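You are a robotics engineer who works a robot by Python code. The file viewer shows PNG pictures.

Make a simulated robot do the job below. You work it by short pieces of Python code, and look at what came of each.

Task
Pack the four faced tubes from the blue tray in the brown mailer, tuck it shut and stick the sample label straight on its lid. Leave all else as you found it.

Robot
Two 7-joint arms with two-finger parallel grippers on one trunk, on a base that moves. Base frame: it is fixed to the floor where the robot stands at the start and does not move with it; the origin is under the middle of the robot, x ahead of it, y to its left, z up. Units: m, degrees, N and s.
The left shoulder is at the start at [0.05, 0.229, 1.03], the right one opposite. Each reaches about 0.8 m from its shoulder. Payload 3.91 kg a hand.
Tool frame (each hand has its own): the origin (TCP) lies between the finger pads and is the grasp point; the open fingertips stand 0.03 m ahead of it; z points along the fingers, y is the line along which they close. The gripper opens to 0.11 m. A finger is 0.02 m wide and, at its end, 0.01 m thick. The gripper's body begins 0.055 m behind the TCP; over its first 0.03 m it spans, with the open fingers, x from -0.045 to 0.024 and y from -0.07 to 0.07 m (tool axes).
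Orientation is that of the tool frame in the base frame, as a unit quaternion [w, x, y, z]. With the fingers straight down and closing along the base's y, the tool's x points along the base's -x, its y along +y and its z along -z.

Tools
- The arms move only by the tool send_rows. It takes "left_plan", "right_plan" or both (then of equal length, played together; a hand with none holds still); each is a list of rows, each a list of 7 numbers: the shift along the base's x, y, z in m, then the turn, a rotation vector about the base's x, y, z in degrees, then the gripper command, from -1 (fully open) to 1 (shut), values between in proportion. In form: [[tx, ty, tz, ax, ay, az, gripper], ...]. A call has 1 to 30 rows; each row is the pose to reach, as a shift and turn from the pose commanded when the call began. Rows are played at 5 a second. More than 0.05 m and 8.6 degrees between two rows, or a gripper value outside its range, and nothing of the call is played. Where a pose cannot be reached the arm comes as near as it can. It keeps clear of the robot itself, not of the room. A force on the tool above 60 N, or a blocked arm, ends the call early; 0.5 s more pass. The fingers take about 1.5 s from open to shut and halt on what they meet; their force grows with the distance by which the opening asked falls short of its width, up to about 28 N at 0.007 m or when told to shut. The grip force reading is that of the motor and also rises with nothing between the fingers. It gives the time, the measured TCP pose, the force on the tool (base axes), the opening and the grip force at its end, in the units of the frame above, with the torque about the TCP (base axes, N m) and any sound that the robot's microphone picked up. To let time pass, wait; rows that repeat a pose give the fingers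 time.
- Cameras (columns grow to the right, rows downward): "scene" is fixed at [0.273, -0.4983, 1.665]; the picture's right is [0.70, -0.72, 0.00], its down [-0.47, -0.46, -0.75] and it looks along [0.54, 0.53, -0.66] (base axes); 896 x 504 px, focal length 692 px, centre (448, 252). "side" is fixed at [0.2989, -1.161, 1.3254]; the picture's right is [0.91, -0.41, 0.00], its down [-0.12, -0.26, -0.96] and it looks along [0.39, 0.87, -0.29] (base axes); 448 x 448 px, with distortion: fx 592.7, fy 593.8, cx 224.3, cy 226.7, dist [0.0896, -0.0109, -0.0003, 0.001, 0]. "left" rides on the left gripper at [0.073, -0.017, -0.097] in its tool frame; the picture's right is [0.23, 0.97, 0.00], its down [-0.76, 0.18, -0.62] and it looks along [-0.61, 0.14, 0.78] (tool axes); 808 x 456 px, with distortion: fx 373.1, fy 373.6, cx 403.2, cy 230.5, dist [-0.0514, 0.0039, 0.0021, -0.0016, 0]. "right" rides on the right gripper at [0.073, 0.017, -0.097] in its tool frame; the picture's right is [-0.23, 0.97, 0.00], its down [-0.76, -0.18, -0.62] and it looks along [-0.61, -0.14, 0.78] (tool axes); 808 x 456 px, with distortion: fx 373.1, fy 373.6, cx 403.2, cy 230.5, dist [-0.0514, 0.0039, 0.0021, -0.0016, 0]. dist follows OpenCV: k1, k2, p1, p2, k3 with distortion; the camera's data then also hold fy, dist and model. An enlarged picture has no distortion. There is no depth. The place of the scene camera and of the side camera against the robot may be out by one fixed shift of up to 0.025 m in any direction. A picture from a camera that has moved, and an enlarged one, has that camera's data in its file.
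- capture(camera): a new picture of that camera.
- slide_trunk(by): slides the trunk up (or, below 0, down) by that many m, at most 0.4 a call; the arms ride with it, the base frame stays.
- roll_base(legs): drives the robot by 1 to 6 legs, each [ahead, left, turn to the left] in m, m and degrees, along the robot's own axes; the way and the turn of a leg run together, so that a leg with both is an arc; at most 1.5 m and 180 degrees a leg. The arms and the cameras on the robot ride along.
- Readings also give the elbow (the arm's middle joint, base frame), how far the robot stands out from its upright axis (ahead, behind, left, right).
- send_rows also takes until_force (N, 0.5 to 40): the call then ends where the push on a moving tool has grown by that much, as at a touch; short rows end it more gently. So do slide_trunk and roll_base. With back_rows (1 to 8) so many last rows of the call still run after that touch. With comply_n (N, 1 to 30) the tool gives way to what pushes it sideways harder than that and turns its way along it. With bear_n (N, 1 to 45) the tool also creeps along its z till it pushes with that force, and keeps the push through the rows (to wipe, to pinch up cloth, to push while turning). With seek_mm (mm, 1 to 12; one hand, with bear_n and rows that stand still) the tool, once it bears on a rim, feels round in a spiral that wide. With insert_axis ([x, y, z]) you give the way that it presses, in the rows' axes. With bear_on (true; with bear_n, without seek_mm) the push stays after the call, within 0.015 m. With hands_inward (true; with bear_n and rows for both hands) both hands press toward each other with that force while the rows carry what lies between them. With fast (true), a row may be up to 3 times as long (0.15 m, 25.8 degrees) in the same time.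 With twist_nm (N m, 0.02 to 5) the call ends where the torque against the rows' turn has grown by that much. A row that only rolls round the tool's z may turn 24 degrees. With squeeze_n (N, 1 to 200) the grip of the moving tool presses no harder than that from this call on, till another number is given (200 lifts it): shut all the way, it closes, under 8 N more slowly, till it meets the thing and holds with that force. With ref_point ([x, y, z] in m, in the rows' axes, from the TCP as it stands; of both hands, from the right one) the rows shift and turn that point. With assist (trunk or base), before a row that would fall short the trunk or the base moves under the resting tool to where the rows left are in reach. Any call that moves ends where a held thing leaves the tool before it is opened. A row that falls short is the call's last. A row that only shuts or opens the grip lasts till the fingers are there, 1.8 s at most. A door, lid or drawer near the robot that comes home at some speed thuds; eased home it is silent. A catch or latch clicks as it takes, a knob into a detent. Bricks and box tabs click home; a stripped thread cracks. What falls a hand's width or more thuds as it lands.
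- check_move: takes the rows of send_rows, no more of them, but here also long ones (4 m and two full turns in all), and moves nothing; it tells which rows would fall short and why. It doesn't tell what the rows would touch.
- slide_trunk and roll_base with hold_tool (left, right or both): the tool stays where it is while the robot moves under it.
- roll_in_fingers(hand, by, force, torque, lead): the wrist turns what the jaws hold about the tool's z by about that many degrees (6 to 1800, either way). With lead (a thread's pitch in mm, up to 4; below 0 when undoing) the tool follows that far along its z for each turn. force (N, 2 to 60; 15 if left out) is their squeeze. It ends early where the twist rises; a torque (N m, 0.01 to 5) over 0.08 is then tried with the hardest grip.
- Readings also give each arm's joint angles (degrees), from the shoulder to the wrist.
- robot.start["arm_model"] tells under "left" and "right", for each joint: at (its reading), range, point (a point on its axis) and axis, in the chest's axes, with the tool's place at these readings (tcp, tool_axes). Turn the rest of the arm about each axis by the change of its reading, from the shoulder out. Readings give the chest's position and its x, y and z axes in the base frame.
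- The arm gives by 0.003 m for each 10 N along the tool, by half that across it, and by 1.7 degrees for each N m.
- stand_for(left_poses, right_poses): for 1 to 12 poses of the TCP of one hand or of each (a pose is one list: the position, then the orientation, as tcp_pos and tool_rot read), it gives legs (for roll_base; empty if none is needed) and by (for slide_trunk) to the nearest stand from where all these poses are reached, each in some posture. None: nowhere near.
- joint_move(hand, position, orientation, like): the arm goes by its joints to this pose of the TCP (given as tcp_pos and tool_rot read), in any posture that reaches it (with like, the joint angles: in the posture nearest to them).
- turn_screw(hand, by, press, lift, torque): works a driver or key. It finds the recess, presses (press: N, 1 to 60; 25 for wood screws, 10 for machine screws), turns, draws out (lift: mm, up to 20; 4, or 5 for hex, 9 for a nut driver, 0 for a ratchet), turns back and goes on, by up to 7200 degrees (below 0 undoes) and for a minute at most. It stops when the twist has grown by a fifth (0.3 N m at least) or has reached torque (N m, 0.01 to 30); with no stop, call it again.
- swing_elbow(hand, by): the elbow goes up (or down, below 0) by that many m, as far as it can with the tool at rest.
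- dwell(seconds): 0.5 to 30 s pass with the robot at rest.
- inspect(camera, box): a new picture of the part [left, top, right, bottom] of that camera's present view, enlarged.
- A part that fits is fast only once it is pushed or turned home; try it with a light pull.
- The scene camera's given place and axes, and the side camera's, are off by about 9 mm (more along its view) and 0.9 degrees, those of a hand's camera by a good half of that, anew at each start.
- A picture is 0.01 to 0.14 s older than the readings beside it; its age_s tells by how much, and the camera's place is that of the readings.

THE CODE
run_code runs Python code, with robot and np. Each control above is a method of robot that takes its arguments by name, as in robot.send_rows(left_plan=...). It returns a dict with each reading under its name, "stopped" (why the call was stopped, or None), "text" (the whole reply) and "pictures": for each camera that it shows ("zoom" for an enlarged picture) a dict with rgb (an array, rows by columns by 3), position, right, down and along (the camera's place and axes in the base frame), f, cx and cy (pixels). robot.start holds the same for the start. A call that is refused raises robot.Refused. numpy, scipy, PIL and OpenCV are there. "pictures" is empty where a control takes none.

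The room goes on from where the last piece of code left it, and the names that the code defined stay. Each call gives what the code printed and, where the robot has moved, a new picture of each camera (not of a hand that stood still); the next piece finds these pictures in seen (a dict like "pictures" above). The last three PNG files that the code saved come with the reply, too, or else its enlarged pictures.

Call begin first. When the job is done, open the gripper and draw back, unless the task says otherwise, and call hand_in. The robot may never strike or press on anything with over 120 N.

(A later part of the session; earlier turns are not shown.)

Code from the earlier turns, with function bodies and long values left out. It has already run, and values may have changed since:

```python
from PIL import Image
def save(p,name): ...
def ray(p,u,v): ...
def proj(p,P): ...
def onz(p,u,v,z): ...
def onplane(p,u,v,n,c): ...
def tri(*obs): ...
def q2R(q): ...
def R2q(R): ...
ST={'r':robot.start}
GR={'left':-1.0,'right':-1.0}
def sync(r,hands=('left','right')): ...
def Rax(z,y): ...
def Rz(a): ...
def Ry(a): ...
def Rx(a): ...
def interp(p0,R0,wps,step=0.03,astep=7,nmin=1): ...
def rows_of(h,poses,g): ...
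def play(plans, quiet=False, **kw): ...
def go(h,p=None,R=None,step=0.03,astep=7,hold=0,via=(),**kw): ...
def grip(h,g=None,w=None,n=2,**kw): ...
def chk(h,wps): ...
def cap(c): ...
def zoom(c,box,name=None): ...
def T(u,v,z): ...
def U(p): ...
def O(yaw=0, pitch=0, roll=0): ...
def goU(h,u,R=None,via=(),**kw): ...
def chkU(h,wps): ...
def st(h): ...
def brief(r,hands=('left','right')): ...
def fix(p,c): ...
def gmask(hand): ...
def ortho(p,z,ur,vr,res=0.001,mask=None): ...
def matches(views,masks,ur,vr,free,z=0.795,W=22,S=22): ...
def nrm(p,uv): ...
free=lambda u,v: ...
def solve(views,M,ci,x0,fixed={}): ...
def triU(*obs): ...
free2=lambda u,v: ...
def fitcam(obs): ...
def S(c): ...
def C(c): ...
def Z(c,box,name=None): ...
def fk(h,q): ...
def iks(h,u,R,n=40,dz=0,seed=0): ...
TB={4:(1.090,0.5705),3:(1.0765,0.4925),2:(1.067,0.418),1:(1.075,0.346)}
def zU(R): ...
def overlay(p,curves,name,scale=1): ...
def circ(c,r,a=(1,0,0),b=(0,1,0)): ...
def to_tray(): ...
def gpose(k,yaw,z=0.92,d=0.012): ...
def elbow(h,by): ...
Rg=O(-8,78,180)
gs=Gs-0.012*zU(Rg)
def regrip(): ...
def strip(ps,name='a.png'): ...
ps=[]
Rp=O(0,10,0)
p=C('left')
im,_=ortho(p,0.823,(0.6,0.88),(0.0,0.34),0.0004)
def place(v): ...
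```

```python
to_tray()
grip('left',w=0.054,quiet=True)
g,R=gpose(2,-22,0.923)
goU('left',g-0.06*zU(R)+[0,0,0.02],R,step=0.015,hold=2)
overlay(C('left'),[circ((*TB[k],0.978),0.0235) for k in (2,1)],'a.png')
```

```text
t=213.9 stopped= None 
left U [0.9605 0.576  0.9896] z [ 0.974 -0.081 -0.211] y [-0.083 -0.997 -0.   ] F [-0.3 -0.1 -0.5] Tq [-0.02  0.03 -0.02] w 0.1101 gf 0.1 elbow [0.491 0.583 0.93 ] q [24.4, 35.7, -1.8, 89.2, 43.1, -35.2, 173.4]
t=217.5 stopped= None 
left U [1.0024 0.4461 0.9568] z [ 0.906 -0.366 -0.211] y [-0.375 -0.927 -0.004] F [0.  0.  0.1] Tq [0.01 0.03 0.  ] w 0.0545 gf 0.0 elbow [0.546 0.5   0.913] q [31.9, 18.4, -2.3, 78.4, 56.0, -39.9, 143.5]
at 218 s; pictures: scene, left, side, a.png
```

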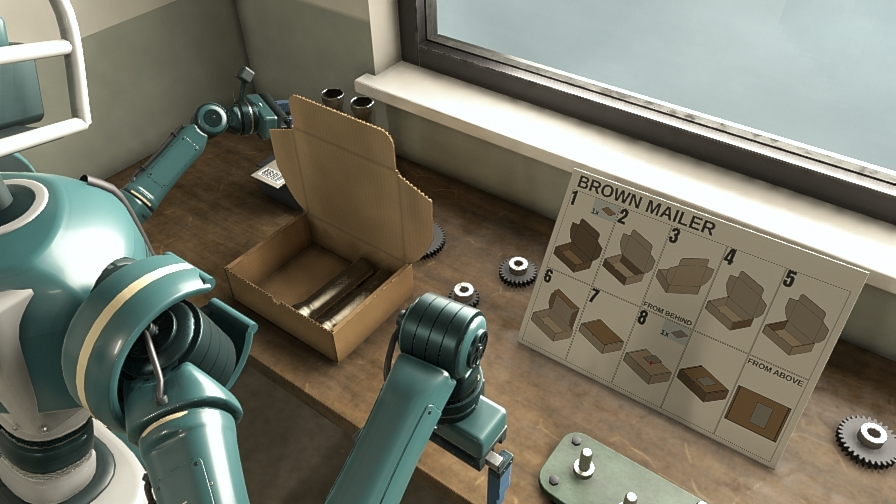

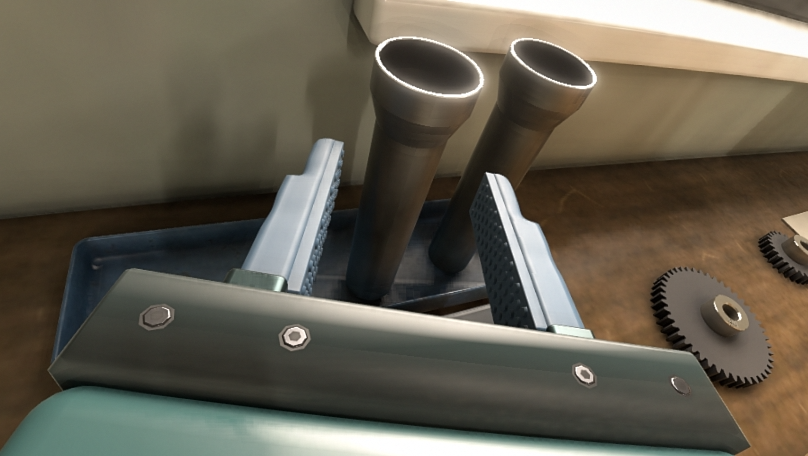

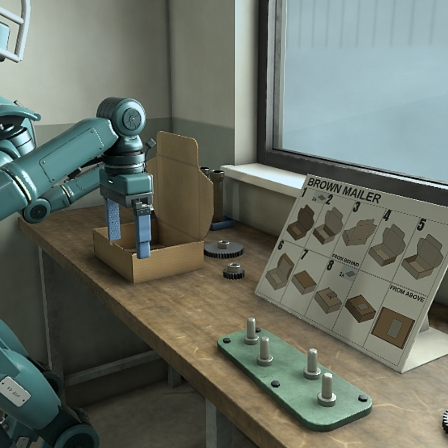

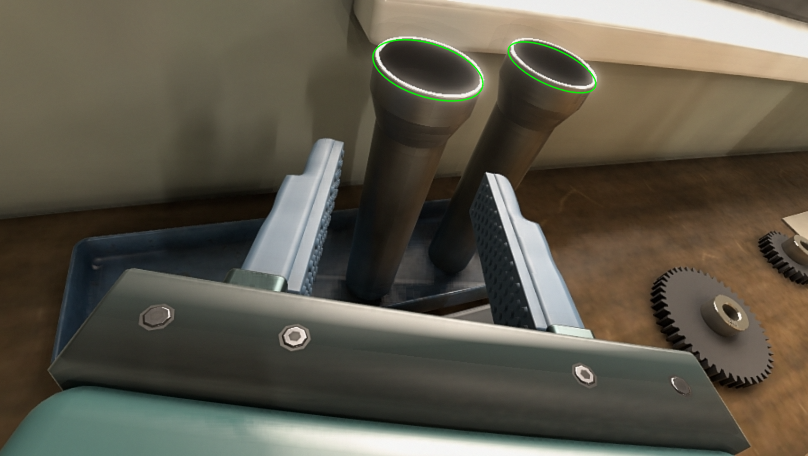

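```python
r=goU('left',g,R,step=0.01,hold=2,until_force=5)
assert not r['stopped']
grip('left',g=1,n=3)
goU('left',gs+[0,0,0.010],Rg,via=[(g+[0,0,0.010],None)],step=0.008,hold=2)
assert abs(ST['r']['left_width']-0.0355)<0.002
regrip()
```

```text
t=220.8 stopped= None 
left U [1.0571 0.422  0.925 ] z [ 0.907 -0.366 -0.21 ] y [-0.375 -0.927 -0.001] F [-0.2  0.3  0.3] Tq [-0.02 -0.06 -0.04] w 0.0545 gf 0.1 elbow [0.585 0.471 0.938] q [41.6, 12.8, -4.9, 57.2, 63.8, -32.5, 128.3]
t=222.0 stopped= None 
left U [1.0571 0.4222 0.9252] z [ 0.906 -0.367 -0.21 ] y [-0.376 -0.927 -0.002] F [-0.4  0.4 -0.2] Tq [-0.   -0.03  0.01] w 0.0356 gf 27.7 elbow [0.585 0.471 0.938] q [41.6, 12.8, -4.9, 57.2, 63.8, -32.5, 128.3]
t=226.7 stopped= None 
left U [1.0669 0.5704 0.934 ] z [ 0.968 -0.131 -0.214] y [-0.134 -0.991 -0.   ] F [ 0.   0.9 -2.7] Tq [0.01 0.07 0.03] w 0.0356 gf 27.9 elbow [0.595 0.514 0.965] q [46.1, 20.7, 0.9, 47.5, 65.3, -28.7, 127.0]
t=228.6 stopped= None 
left U [1.0669 0.5713 0.9244] z [ 0.969 -0.131 -0.209] y [-0.134 -0.991 -0.   ] F [ 1.1  0.5 -1.2] Tq [0.02 0.02 0.01] w 0.0356 gf 27.7 elbow [0.593 0.509 0.964] q [46.3, 20.1, 1.6, 45.3, 68.1, -27.9, 122.6]
t=231.5 stopped= None 
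left U [1.0671 0.5695 0.8952] z [ 0.969 -0.131 -0.209] y [-0.134 -0.991 -0.   ] F [-0.2 -0.6 -0.3] Tq [-0.   -0.01  0.03] w 0.0516 gf 0.0 elbow [0.599 0.505 0.962] q [46.8, 18.5, 4.2, 39.3, 75.6, -26.8, 110.6]
t=232.7 stopped= None 
left U [1.0671 0.5696 0.8952] z [ 0.969 -0.131 -0.209] y [-0.134 -0.991 -0.   ] F [-0.9  0.4  0.5] Tq [-0.02 -0.03  0.01] w 0.0355 gf 28.0 elbow [0.599 0.505 0.962] q [46.8, 18.5, 4.2, 39.3, 75.6, -26.7, 110.6]
t=234.4 stopped= None 
left U [1.0667 0.5707 0.9416] z [ 0.969 -0.129 -0.211] y [-0.133 -0.991 -0.002] F [ 0.1 -0.1 -2.9] Tq [-0.05  0.03 -0.02] w 0.0355 gf 28.5 elbow [0.594 0.51  0.966] q [46.4, 20.6, 1.3, 48.4, 63.4, -29.4, 128.6]
at 234 s; pictures: scene, left, side, a.png
```

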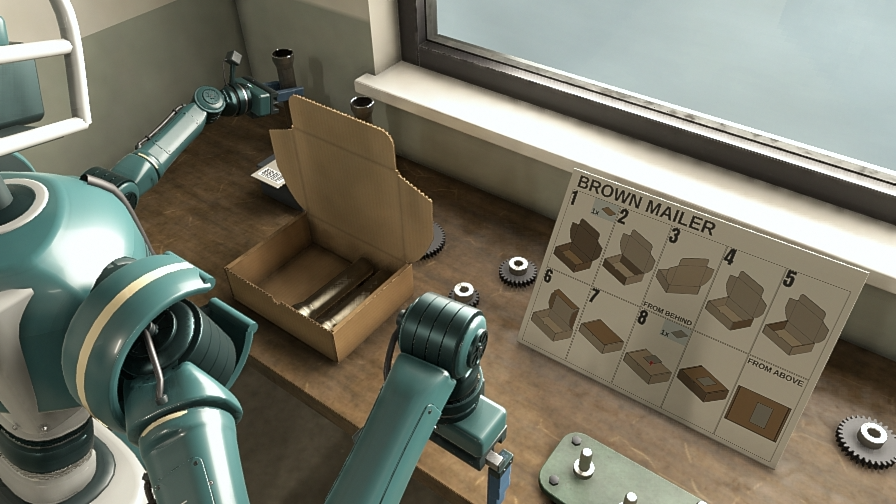

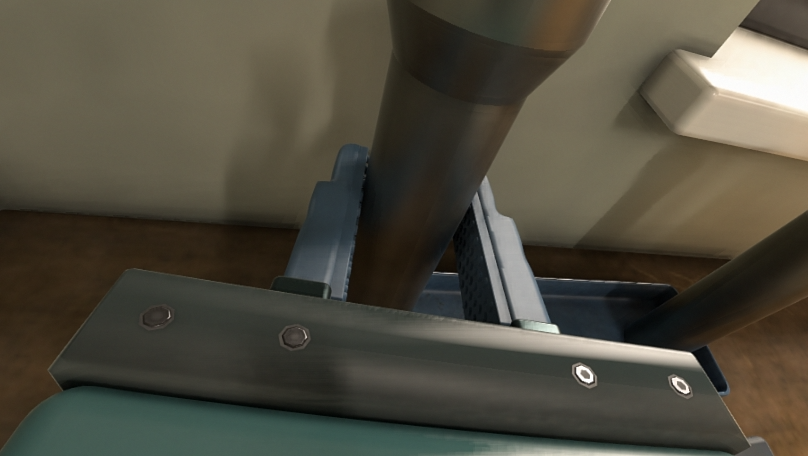

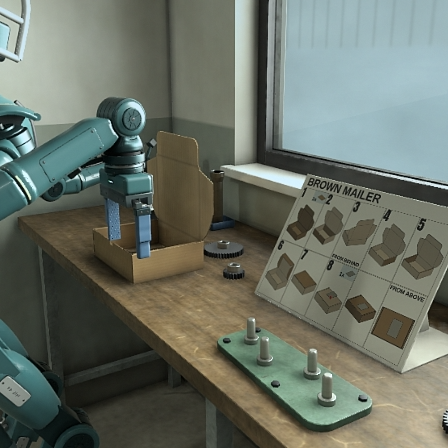

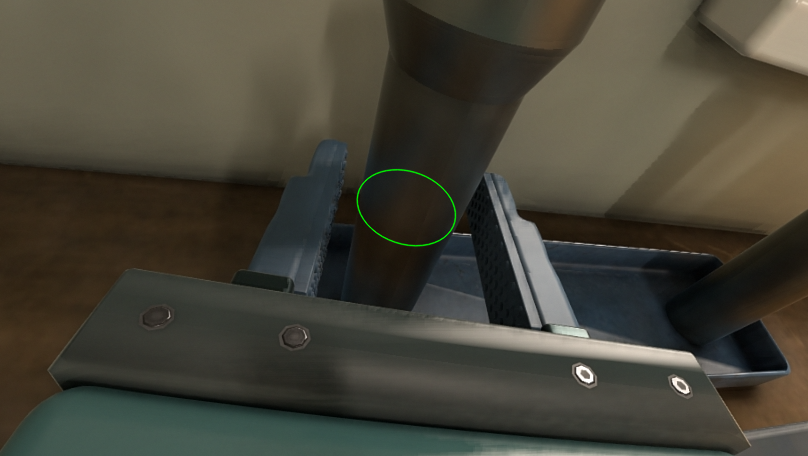

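```python
def carry(v):
    ps=[cap('left')]
    for i,(u,R) in enumerate([((1.06,0.57,1.0),Rg),((1.0,0.58,1.03),O(-8,74,180)),((0.92,0.575,1.03),O(-4,58,135)),((0.84,0.57,1.02),O(0,42,90)),((0.78,0.55,0.98),O(0,28,50)),((0.74,0.53,0.95),O(0,18,22)),((0.72,0.50,0.94),Rp)]):
        r=goU('left',u,R,step=0.02,astep=5,quiet=True)
        assert not r['stopped'], r['text']
        if i in (3,6): ps.append(cap('left')); st('left')
    e=ST['r']['left_elbow'][2]
    if e<1.12: elbow('left',1.14-e)
    goU('left',(0.72,v,0.94),Rp,step=0.02,quiet=True)
    goU('left',(0.734,v,0.925),Rp,step=0.01,hold=2); ps.append(cap('left'))
    strip(ps); zoom('scene',[210,190,430,370],'b.png')
carry(0.192)
```

```text
left U [0.8412 0.5709 1.0176] z [ 0.667 -0.005 -0.745] y [-0.745 -0.002 -0.667] F [ 0.7  0.3 -2.7] Tq [-0.03  0.   -0.03] w 0.0355 gf 27.9 elbow [0.466 0.669 1.025] q [29.9, 59.8, -11.0, 109.8, 53.8, -79.7, 112.8]
left U [0.7194 0.5018 0.9372] z [ 0.174 -0.003 -0.985] y [ 0.002  1.    -0.003] F [-0.3 -0.6 -3.8] Tq [0.01 0.02 0.04] w 0.0355 gf 27.8 elbow [0.459 0.68  1.045] q [33.8, 65.9, -29.6, 121.6, 69.5, -98.1, 40.7]
t=249.0 stopped= None 
left U [0.7202 0.5008 0.938 ] z [ 0.172 -0.001 -0.985] y [ 0.002  1.    -0.001] F [ 0.5  0.1 -3.3] Tq [ 0.03  0.05 -0.04] w 0.0355 gf 28.4 elbow [0.461 0.7   1.135] q [78.4, 76.0, -82.8, 121.5, 78.5, -80.9, 45.7]
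t=253.7 stopped= None 
left U [0.7343 0.1929 0.9232] z [ 0.174 -0.003 -0.985] y [-0.     1.    -0.003] F [-0.7 -0.2 -3.3] Tq [ 0.02  0.03 -0.01] w 0.0355 gf 27.6 elbow [0.666 0.491 1.107] q [81.3, 20.0, -88.3, 107.4, 71.9, -90.6, 86.7]
at 254 s; pictures: scene, left, side, a.png, b.png
```

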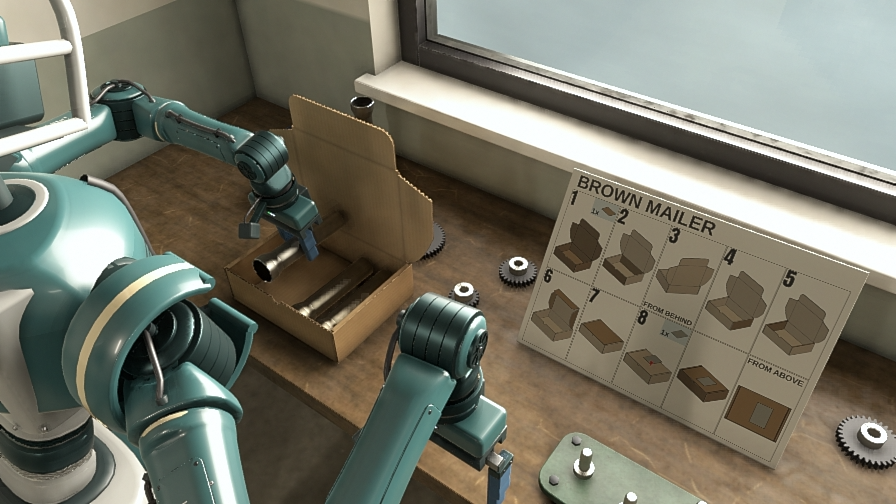

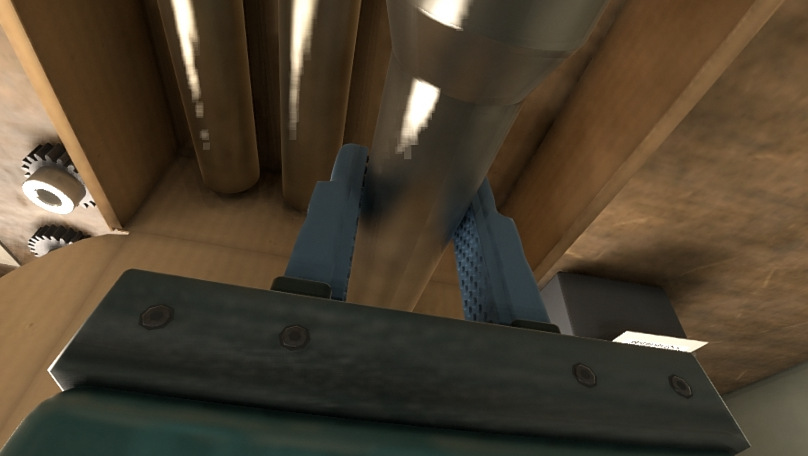

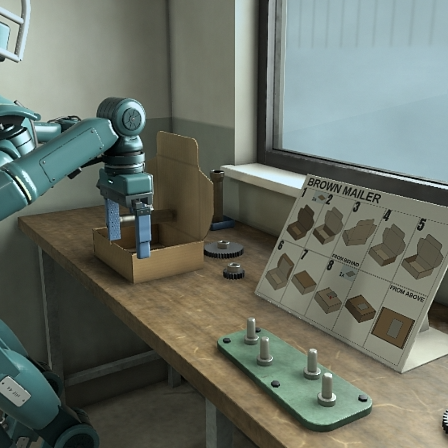

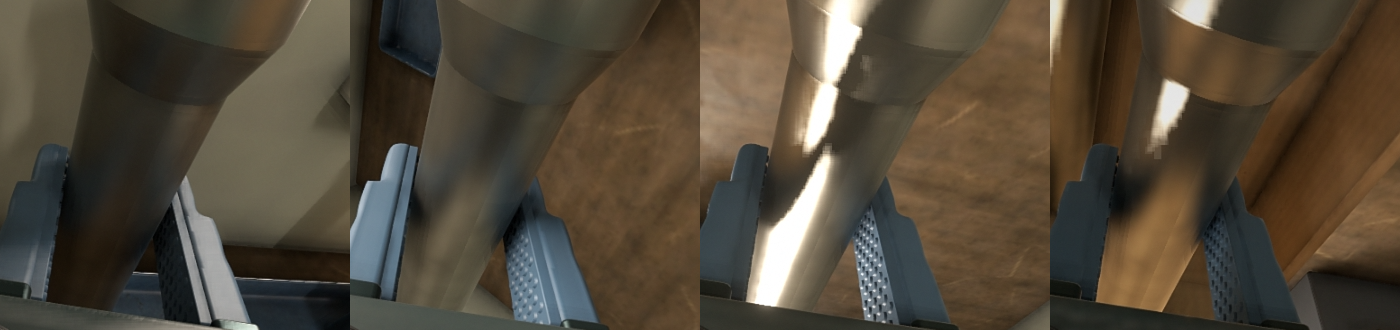

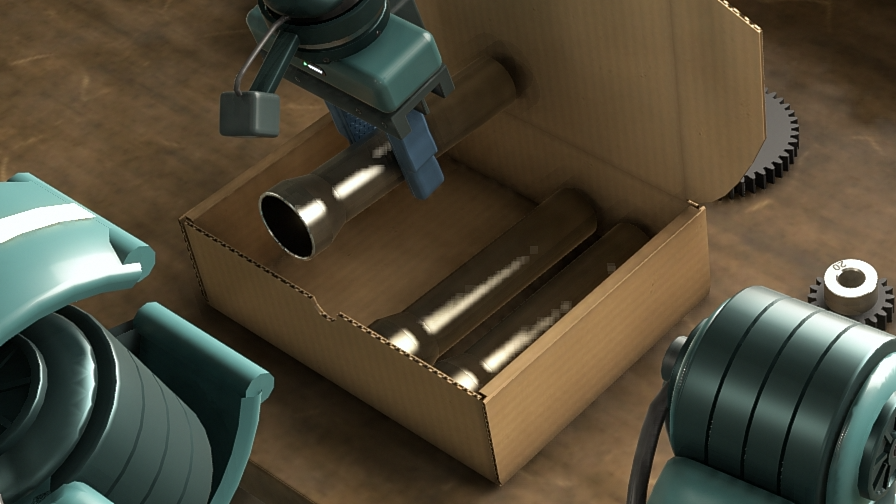

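```python
place(0.192)
```

```text
t=257.3 stopped= None 
left U [0.7362 0.1935 0.8429] z [ 0.172 -0.001 -0.985] y [-0.001  1.    -0.001] F [ 0.1  0.3 -3.1] Tq [-0.01  0.05  0.  ] w 0.0355 gf 28.3 elbow [0.657 0.489 1.066] q [74.4, 19.4, -94.7, 103.1, 63.3, -83.1, 86.1]
t=258.4 stopped= None 
left U [0.7403 0.1931 0.8403] z [ 0.174 -0.003 -0.985] y [-0.     1.    -0.003] F [ 0.9 -0.  -3. ] Tq [0.02 0.01 0.02] w 0.0355 gf 28.2 elbow [0.658 0.486 1.071] q [74.1, 19.1, -94.8, 102.1, 63.1, -82.6, 85.4]
t=260.1 stopped= stopped in row 6 (left hand): the force on the tool changed by as much as was asked; the commanded pose now lies on the row's line, as far along as the tool got stopped in row 6 (left hand): the force on the tool changed by as much as was asked; the commanded pose now lies on the row's line, as far along as the tool got
left U [0.7387 0.1913 0.834 ] z [ 0.172 -0.001 -0.985] y [-0.001  1.    -0.001] F [-0.5  0.2 -1.6] Tq [ 0.01 -0.    0.02] w 0.0355 gf 27.7 elbow [0.656 0.485 1.064] q [73.5, 18.9, -95.1, 101.5, 62.5, -82.2, 85.4]
t=261.3 stopped= None 
left U [0.7389 0.1916 0.8343] z [ 0.174 -0.003 -0.985] y [-0.     1.    -0.003] F [1.  1.  1.4] Tq [-0.03  0.01  0.  ] w 0.0426 gf 0.1 elbow [0.658 0.49  1.067] q [73.5, 19.0, -95.0, 101.6, 62.5, -82.1, 85.3]
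at 265 s; pictures: scene, left, side, a.png
```

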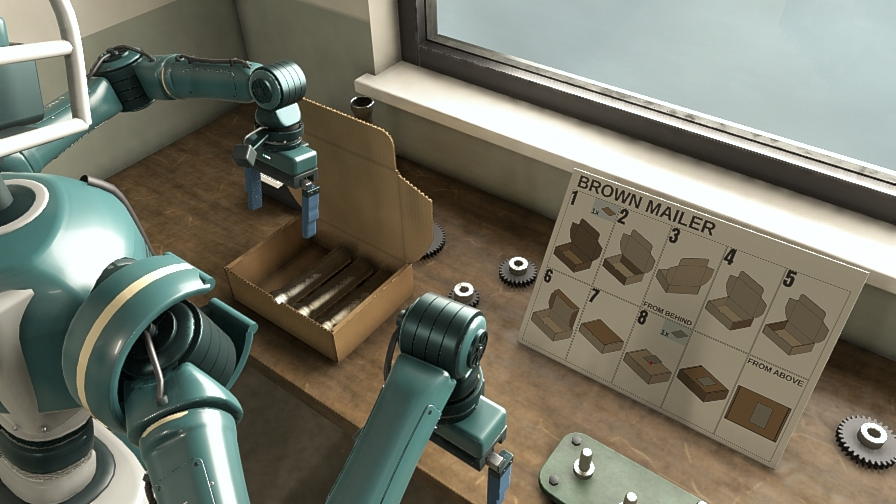

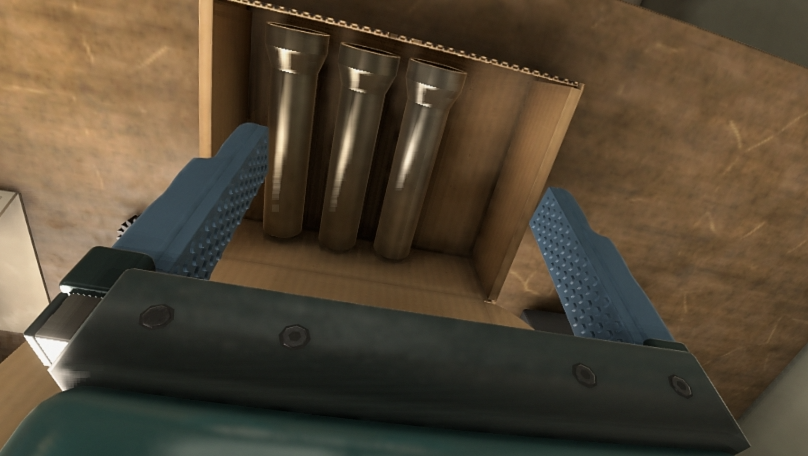

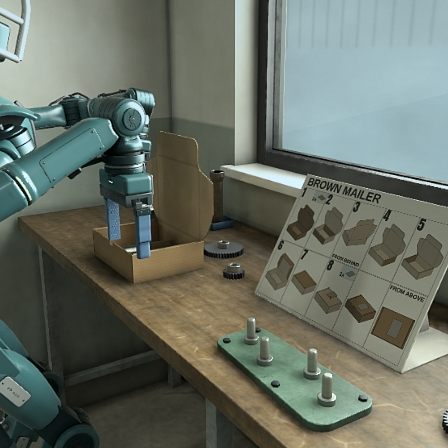

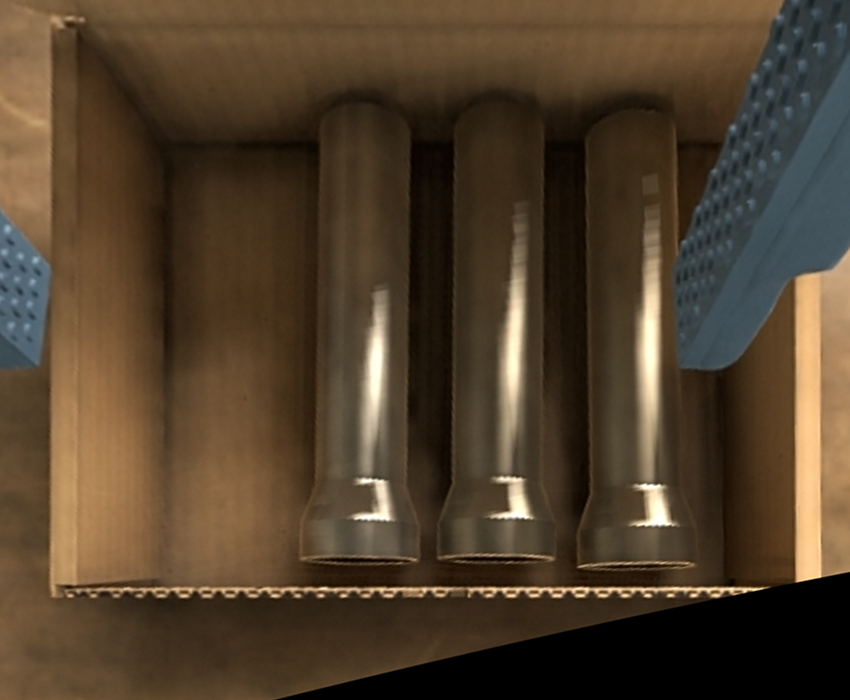

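```python
to_tray()
grip('left',w=0.06,quiet=True)
g,R=gpose(1,-33,0.923)
goU('left',g-0.06*zU(R)+[0,0,0.02],R,via=[((1.0,0.47,0.97),O(-25,78,180))],step=0.015,hold=2)
overlay(C('left'),[circ((*TB[k],0.978),0.0235) for k in (1,)],'a.png')
```

```text
t=274.4 stopped= None 
left U [0.9608 0.576  0.9924] z [ 0.973 -0.092 -0.21 ] y [-0.092 -0.996  0.005] F [-0.9 -0.3  0.2] Tq [-0.04  0.01 -0.01] w 0.1101 gf 0.2 elbow [0.494 0.586 0.93 ] q [24.9, 35.7, -1.7, 88.8, 44.2, -35.4, 172.6]
t=278.8 stopped= None 
left U [1.0161 0.3838 0.9597] z [ 0.82  -0.533 -0.207] y [-0.545 -0.839  0.   ] F [-0.4 -0.   0.8] Tq [-0.01 -0.06  0.  ] w 0.0594 gf 0.0 elbow [0.569 0.488 0.927] q [38.0, 16.9, -9.1, 71.0, 67.8, -41.8, 133.5]
at 279 s; pictures: scene, left, side, a.png
```

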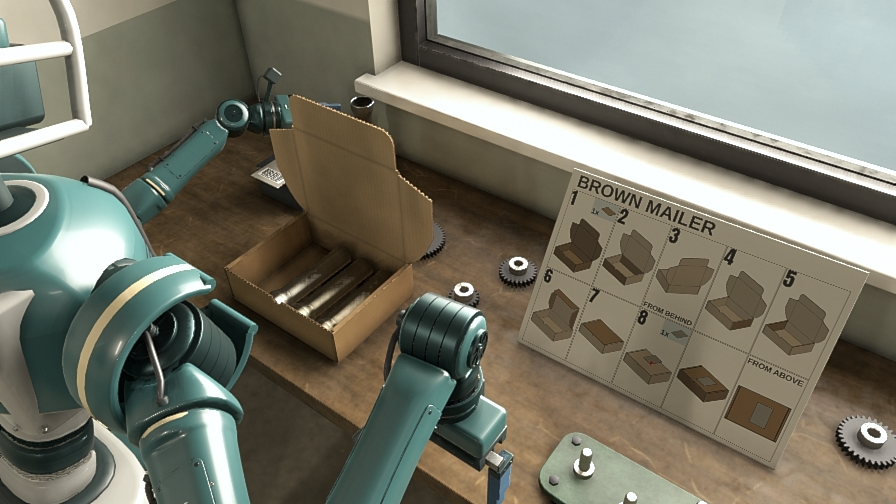

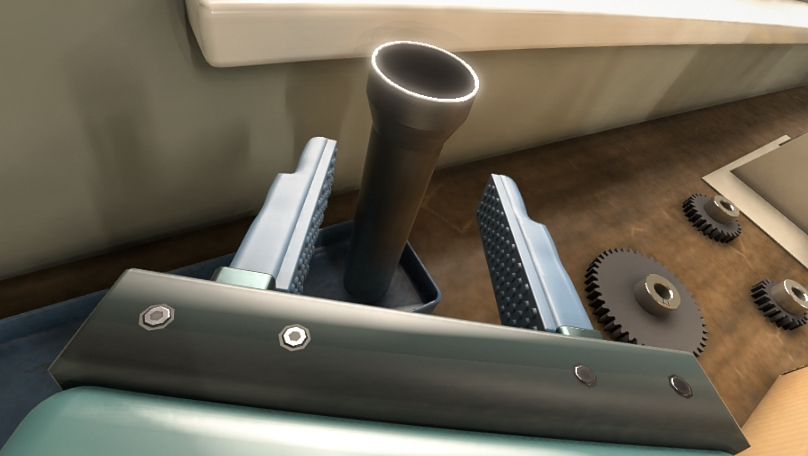

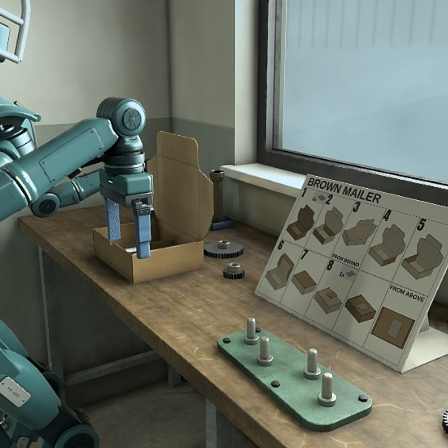

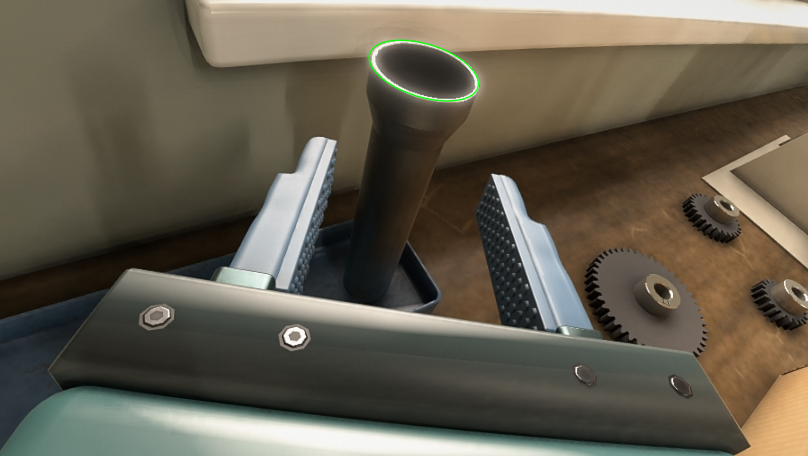

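```python
r=goU('left',g,R,step=0.01,hold=2,until_force=5)
assert not r['stopped']
grip('left',g=1,n=3)
goU('left',gs+[0,0,0.010],Rg,via=[(g+[0,0,0.010],None)],step=0.008,hold=2)
assert abs(ST['r']['left_width']-0.0355)<0.002
regrip()
```

```text
t=282.0 stopped= None 
left U [1.0677 0.354  0.9264] z [ 0.822 -0.53  -0.206] y [-0.542 -0.84  -0.   ] F [ 0.8  0.5 -0.1] Tq [-0.01  0.02 -0.05] w 0.0594 gf 0.2 elbow [0.61  0.449 0.959] q [47.9, 9.1, -8.7, 47.8, 75.1, -36.9, 115.4]
t=283.2 stopped= None 
left U [1.0677 0.3539 0.9265] z [ 0.822 -0.531 -0.205] y [-0.542 -0.841  0.002] F [ 0.3 -0.2 -0.6] Tq [-0.02 -0.01  0.01] w 0.035 gf 28.1 elbow [0.61  0.449 0.959] q [47.9, 9.1, -8.6, 47.8, 75.1, -37.0, 115.5]
t=290.1 stopped= None 
left U [1.0669 0.5702 0.9363] z [ 0.967 -0.139 -0.214] y [-0.142 -0.99   0.001] F [-0.1 -0.2 -3.5] Tq [0.   0.02 0.01] w 0.035 gf 28.3 elbow [0.594 0.517 0.967] q [46.8, 21.7, -1.6, 47.0, 66.8, -28.1, 127.8]
t=292.0 stopped= None 
left U [1.0669 0.5708 0.9276] z [ 0.968 -0.137 -0.211] y [-0.14 -0.99  0.  ] F [-0.3  0.   2.7] Tq [-0.01  0.    0.  ] w 0.035 gf 27.9 elbow [0.594 0.517 0.968] q [46.6, 21.2, -0.8, 45.2, 69.8, -27.5, 123.5]
t=295.7 stopped= None 
left U [1.0672 0.57   0.8951] z [ 0.968 -0.137 -0.211] y [-0.14 -0.99  0.  ] F [0.6 0.9 0.6] Tq [ 0.03 -0.01 -0.01] w 0.052 gf 0.0 elbow [0.595 0.505 0.967] q [47.1, 19.2, 2.3, 38.9, 77.8, -26.5, 110.4]
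t=296.9 stopped= None 
left U [1.0662 0.5704 0.8958] z [ 0.968 -0.138 -0.208] y [-0.141 -0.99  -0.001] F [ 0.6 -0.7  0.4] Tq [ 0.06 -0.03  0.02] w 0.0356 gf 27.7 elbow [0.596 0.506 0.964] q [47.0, 19.3, 2.4, 39.1, 77.8, -26.6, 110.4]
t=298.6 stopped= None 
left U [1.0667 0.5721 0.9417] z [ 0.968 -0.137 -0.211] y [-0.14 -0.99  0.  ] F [ 0.7 -0.1 -3. ] Tq [-0.01  0.01  0.  ] w 0.0356 gf 27.6 elbow [0.592 0.521 0.969] q [46.8, 21.8, -1.0, 47.8, 65.8, -28.9, 128.6]
at 299 s; pictures: scene, left, side, a.png
```

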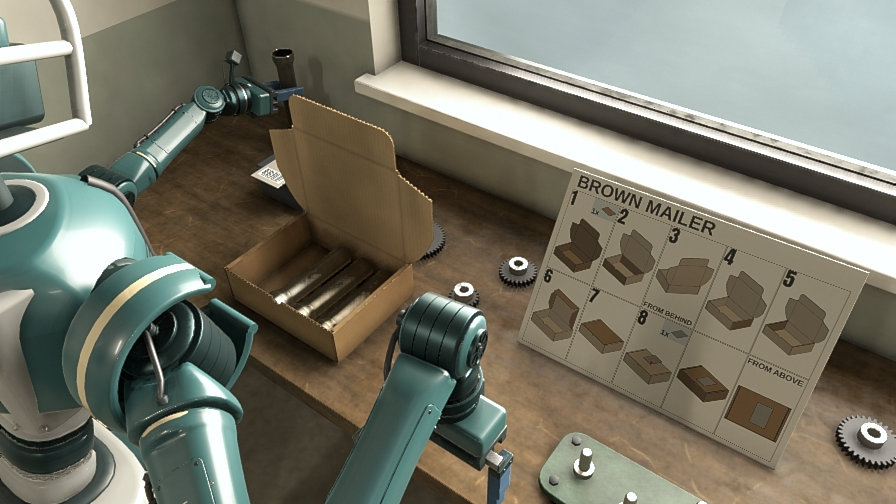

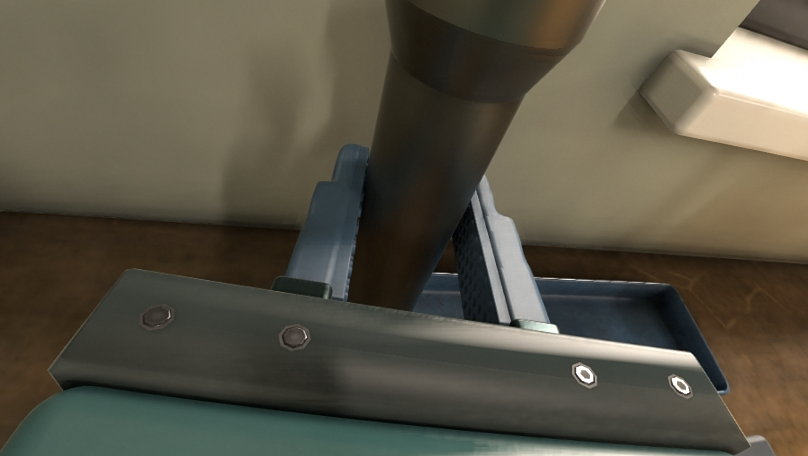

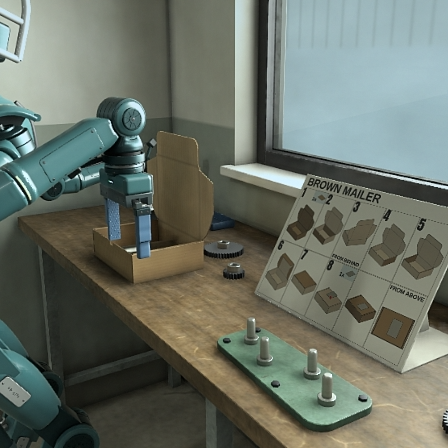

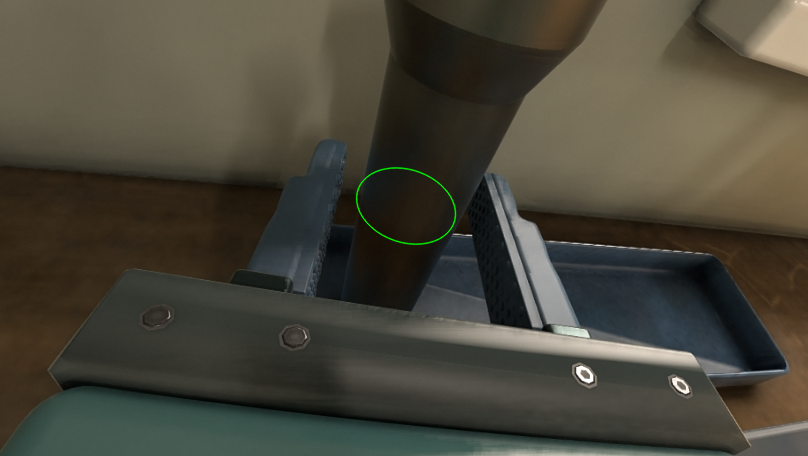

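```python
carry(0.2445)
p=C('left'); im,_=ortho(p,0.823,(0.6,0.88),(0.0,0.34),0.0004); Image.fromarray(im).save('c.png')
```

```text
left U [0.8422 0.5694 1.0207] z [ 0.671  0.004 -0.741] y [-0.741  0.    -0.671] F [ 0.6 -0.7 -3. ] Tq [ 0.    0.02 -0.01] w 0.0356 gf 27.6 elbow [0.462 0.671 1.029] q [31.2, 61.2, -12.7, 110.0, 54.3, -79.1, 113.8]
left U [0.7205 0.5021 0.9381] z [ 0.173 -0.006 -0.985] y [ 0.006  1.    -0.005] F [-0.4  0.4 -3.3] Tq [ 0.    0.01 -0.02] w 0.0356 gf 28.4 elbow [0.46  0.682 1.05 ] q [35.0, 66.3, -30.5, 121.5, 70.1, -97.9, 40.8]
t=312.8 stopped= None 
left U [0.7205 0.5016 0.9382] z [ 0.176 -0.001 -0.984] y [-0.001  1.    -0.001] F [-0.9 -0.5 -2.1] Tq [0.01 0.01 0.02] w 0.0356 gf 28.3 elbow [0.464 0.696 1.138] q [79.9, 76.1, -83.9, 121.6, 78.8, -80.9, 45.7]
t=317.0 stopped= None 
left U [0.7351 0.2456 0.9251] z [ 0.176 -0.001 -0.984] y [ 0.001  1.    -0.001] F [ 0.4 -0.3 -3. ] Tq [-0.01  0.03 -0.01] w 0.0356 gf 28.2 elbow [0.649 0.539 1.11 ] q [82.2, 29.9, -88.6, 113.4, 72.8, -89.0, 83.0]
at 317 s; pictures: scene, left, side, a.png, b.png, c.png
```

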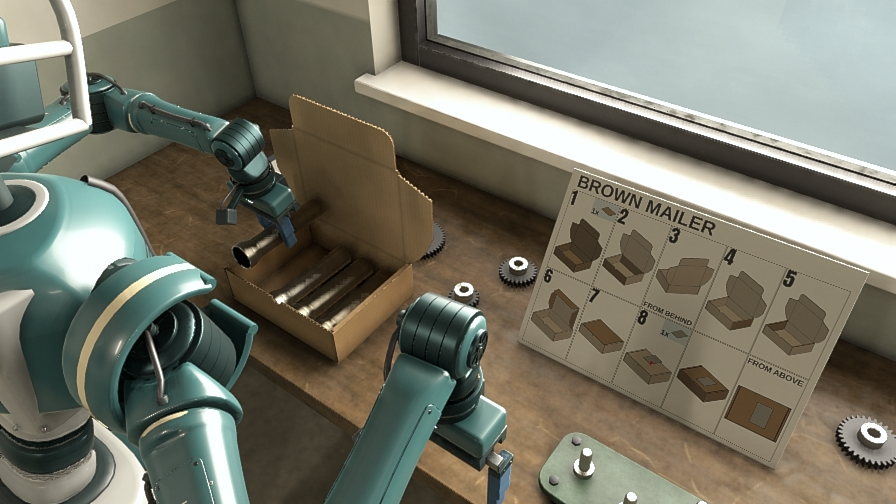

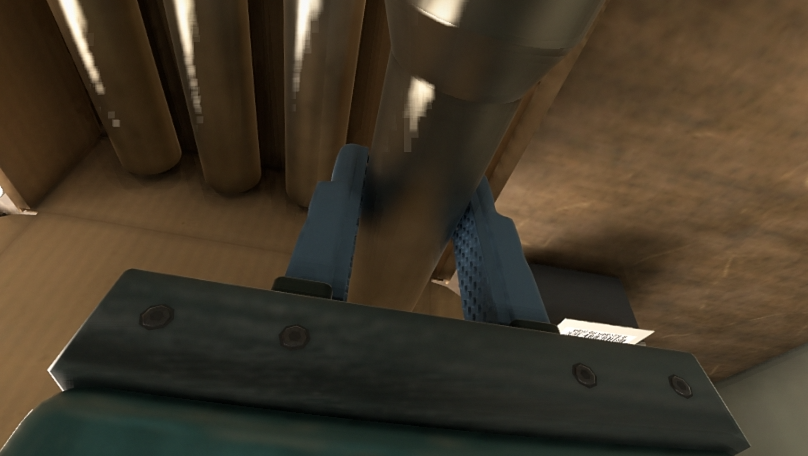

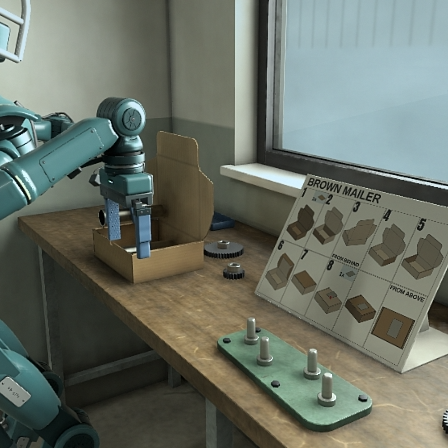

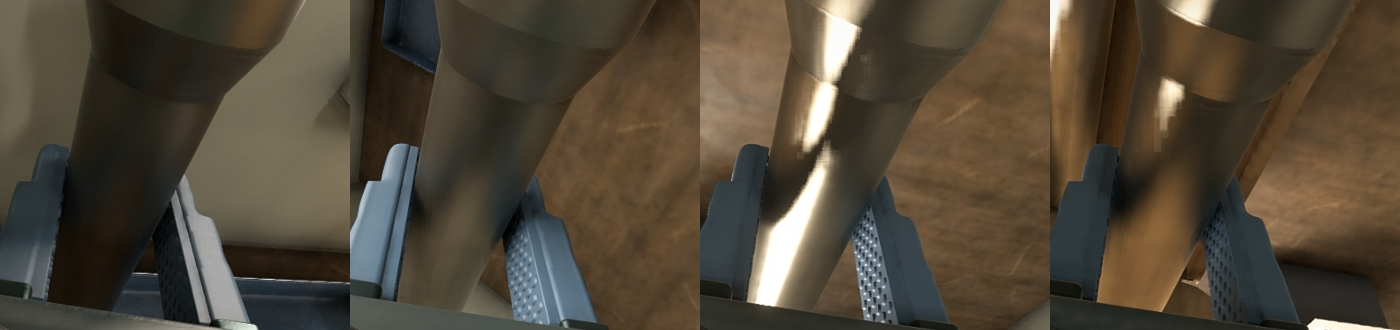

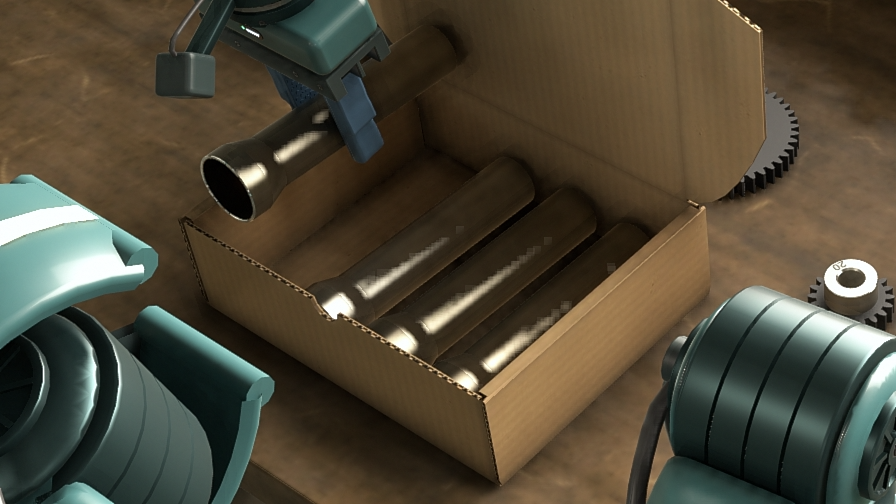

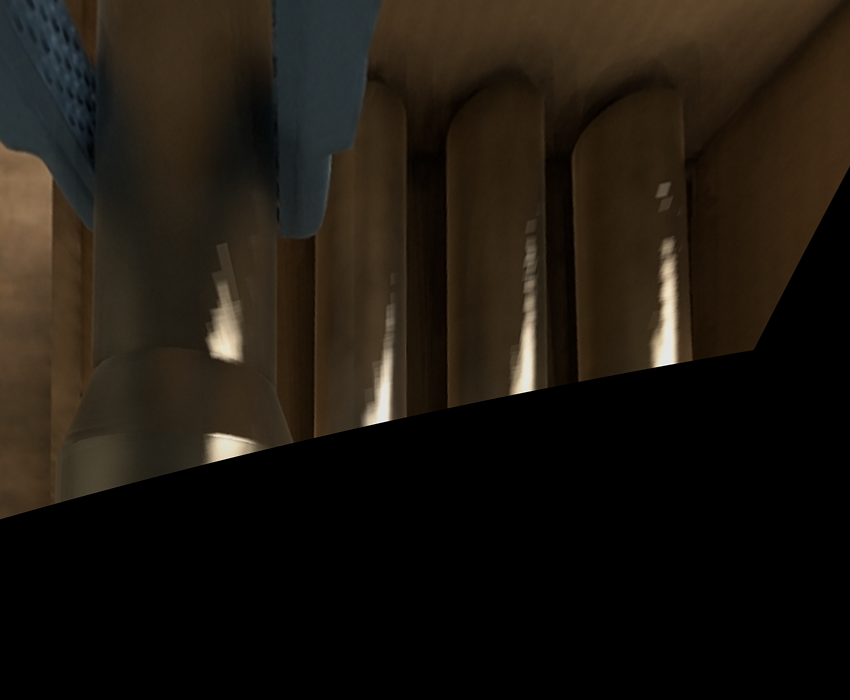

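```python
place(0.2445)
```

```text
t=320.6 stopped= None 
left U [0.7357 0.2462 0.8446] z [ 0.176 -0.001 -0.984] y [ 0.001  1.    -0.001] F [ 0.7 -0.  -3.1] Tq [ 0.01 -0.    0.  ] w 0.0356 gf 27.6 elbow [0.641 0.537 1.074] q [75.0, 29.1, -94.9, 109.5, 63.4, -81.6, 82.9]
t=321.6 stopped= None 
left U [0.7391 0.2454 0.8405] z [ 0.176 -0.001 -0.984] y [ 0.001  1.    -0.001] F [-0.3  0.2 -3.4] Tq [ 0.01  0.02 -0.01] w 0.0356 gf 27.2 elbow [0.641 0.537 1.073] q [74.7, 28.9, -95.1, 108.6, 63.1, -81.1, 82.4]
t=323.6 stopped= None 
left U [0.7402 0.2452 0.8351] z [ 0.176 -0.003 -0.984] y [ 0.002  1.    -0.003] F [ 0.2 -1.2  0.6] Tq [-0.06 -0.03  0.01] w 0.0356 gf 28.2 elbow [0.642 0.536 1.068] q [74.0, 28.7, -95.4, 107.8, 62.4, -80.5, 82.2]
t=324.9 stopped= None 
left U [0.74   0.2451 0.8347] z [ 0.176 -0.001 -0.984] y [ 0.001  1.    -0.001] F [ 0.6 -0.7  3. ] Tq [0.01 0.01 0.01] w 0.0431 gf 0.0 elbow [0.641 0.534 1.069] q [73.9, 28.6, -95.4, 107.8, 62.3, -80.5, 82.2]
at 329 s; pictures: scene, left, side, a.png
```

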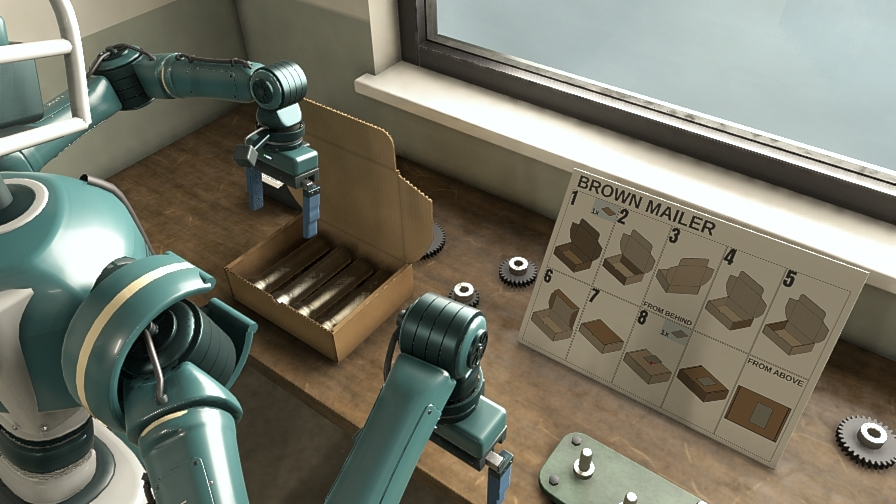

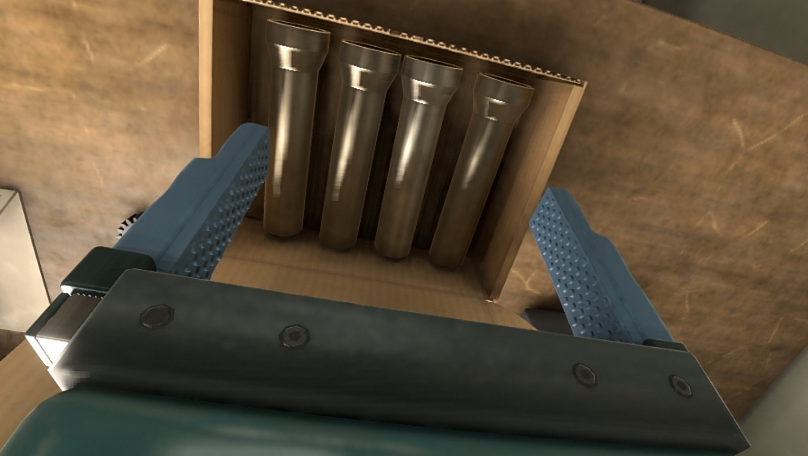

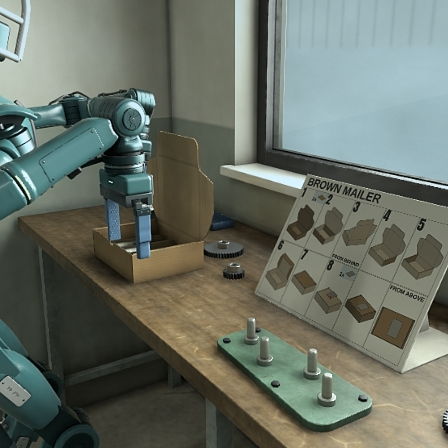

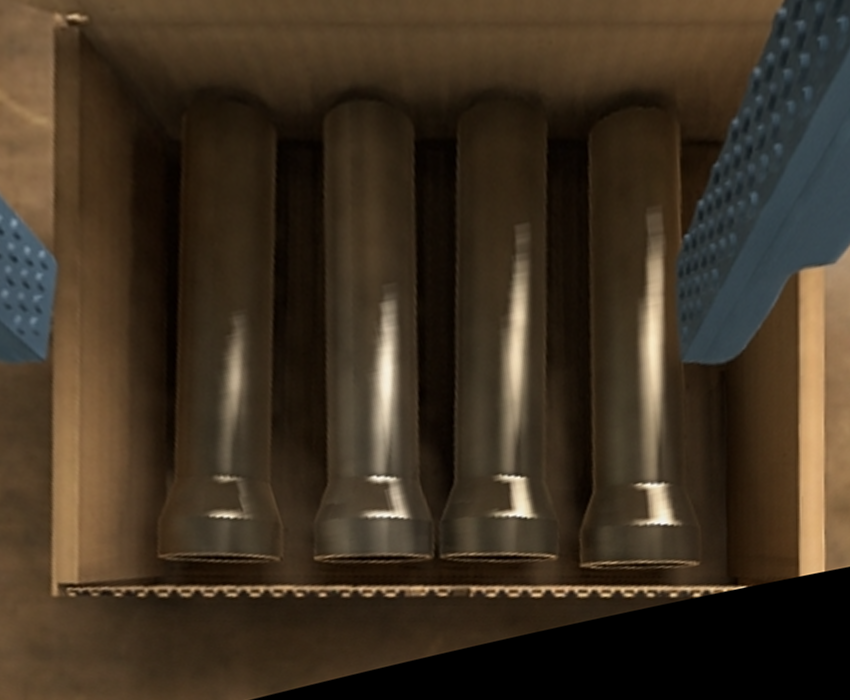

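```python
grip('left',w=0.046,quiet=True)
goU('left',(0.737,0.0862,0.90),O(0,0),step=0.02,hold=2)
r=goU('left',(0.737,0.0862,0.838),O(0,0),step=0.008,hold=1,until_force=4.5)
assert not r['stopped']
grip('left',g=1,n=3)
goU('left',(0.7405,0.088,0.8385),O(0,0),step=0.001,hold=3,until_force=5)
grip('left',w=0.043,n=4)
goU('left',(0.738,0.0875,0.93),O(0,0),step=0.012,quiet=True)
GR['left']=-1
goU('left',(0.70,0.17,1.03),O(0,-12),hold=3,quiet=True)
p=C('left'); im,_=ortho(p,0.823,(0.6,0.88),(0.0,0.34),0.0004); Image.fromarray(im).save('a.png')
```

```text
t=332.5 stopped= None 
left U [0.738  0.089  0.8988] z [ 0.006 -0.    -1.   ] y [ 0.002  1.    -0.   ] F [-0.4 -0.4  0.6] Tq [-0.05 -0.03  0.01] w 0.0463 gf 0.0 elbow [0.678 0.385 1.113] q [83.1, -0.3, -93.4, 82.1, 83.4, -85.7, 82.4]
t=335.4 stopped= None 
left U [0.7389 0.087  0.8368] z [ 0.006 -0.    -1.   ] y [ 0.002  1.    -0.   ] F [-0.2  0.5 -0.1] Tq [-0.01  0.01 -0.02] w 0.0463 gf 0.1 elbow [0.674 0.377 1.085] q [77.4, -1.8, -98.1, 77.4, 79.0, -79.9, 80.6]
t=336.4 stopped= None 
left U [0.7397 0.0876 0.8379] z [ 0.006 -0.    -1.   ] y [ 0.002  1.    -0.   ] F [ 0.5  0.1 -0.4] Tq [ 0.03 -0.    0.02] w 0.0351 gf 28.5 elbow [0.674 0.377 1.085] q [77.4, -1.8, -98.0, 77.5, 79.1, -80.0, 80.7]
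t=338.0 stopped= None 
left U [0.7421 0.0883 0.8386] z [ 0.006 -0.    -1.   ] y [ 0.002  1.    -0.   ] F [ 0.5 -0.6 -1.7] Tq [ 0.05 -0.02  0.  ] w 0.0351 gf 27.9 elbow [0.673 0.375 1.085] q [77.5, -1.5, -97.9, 77.2, 79.1, -80.0, 80.1]
t=339.2 stopped= None 
left U [0.7422 0.0893 0.8387] z [ 0.006 -0.    -1.   ] y [ 0.002  1.    -0.   ] F [-0.  -0.2  0.2] Tq [-0.02 -0.01  0.  ] w 0.0431 gf 0.1 elbow [0.673 0.375 1.085] q [77.5, -1.5, -97.8, 77.2, 79.2, -80.1, 80.1]
at 343 s; pictures: scene, side, a.png
```

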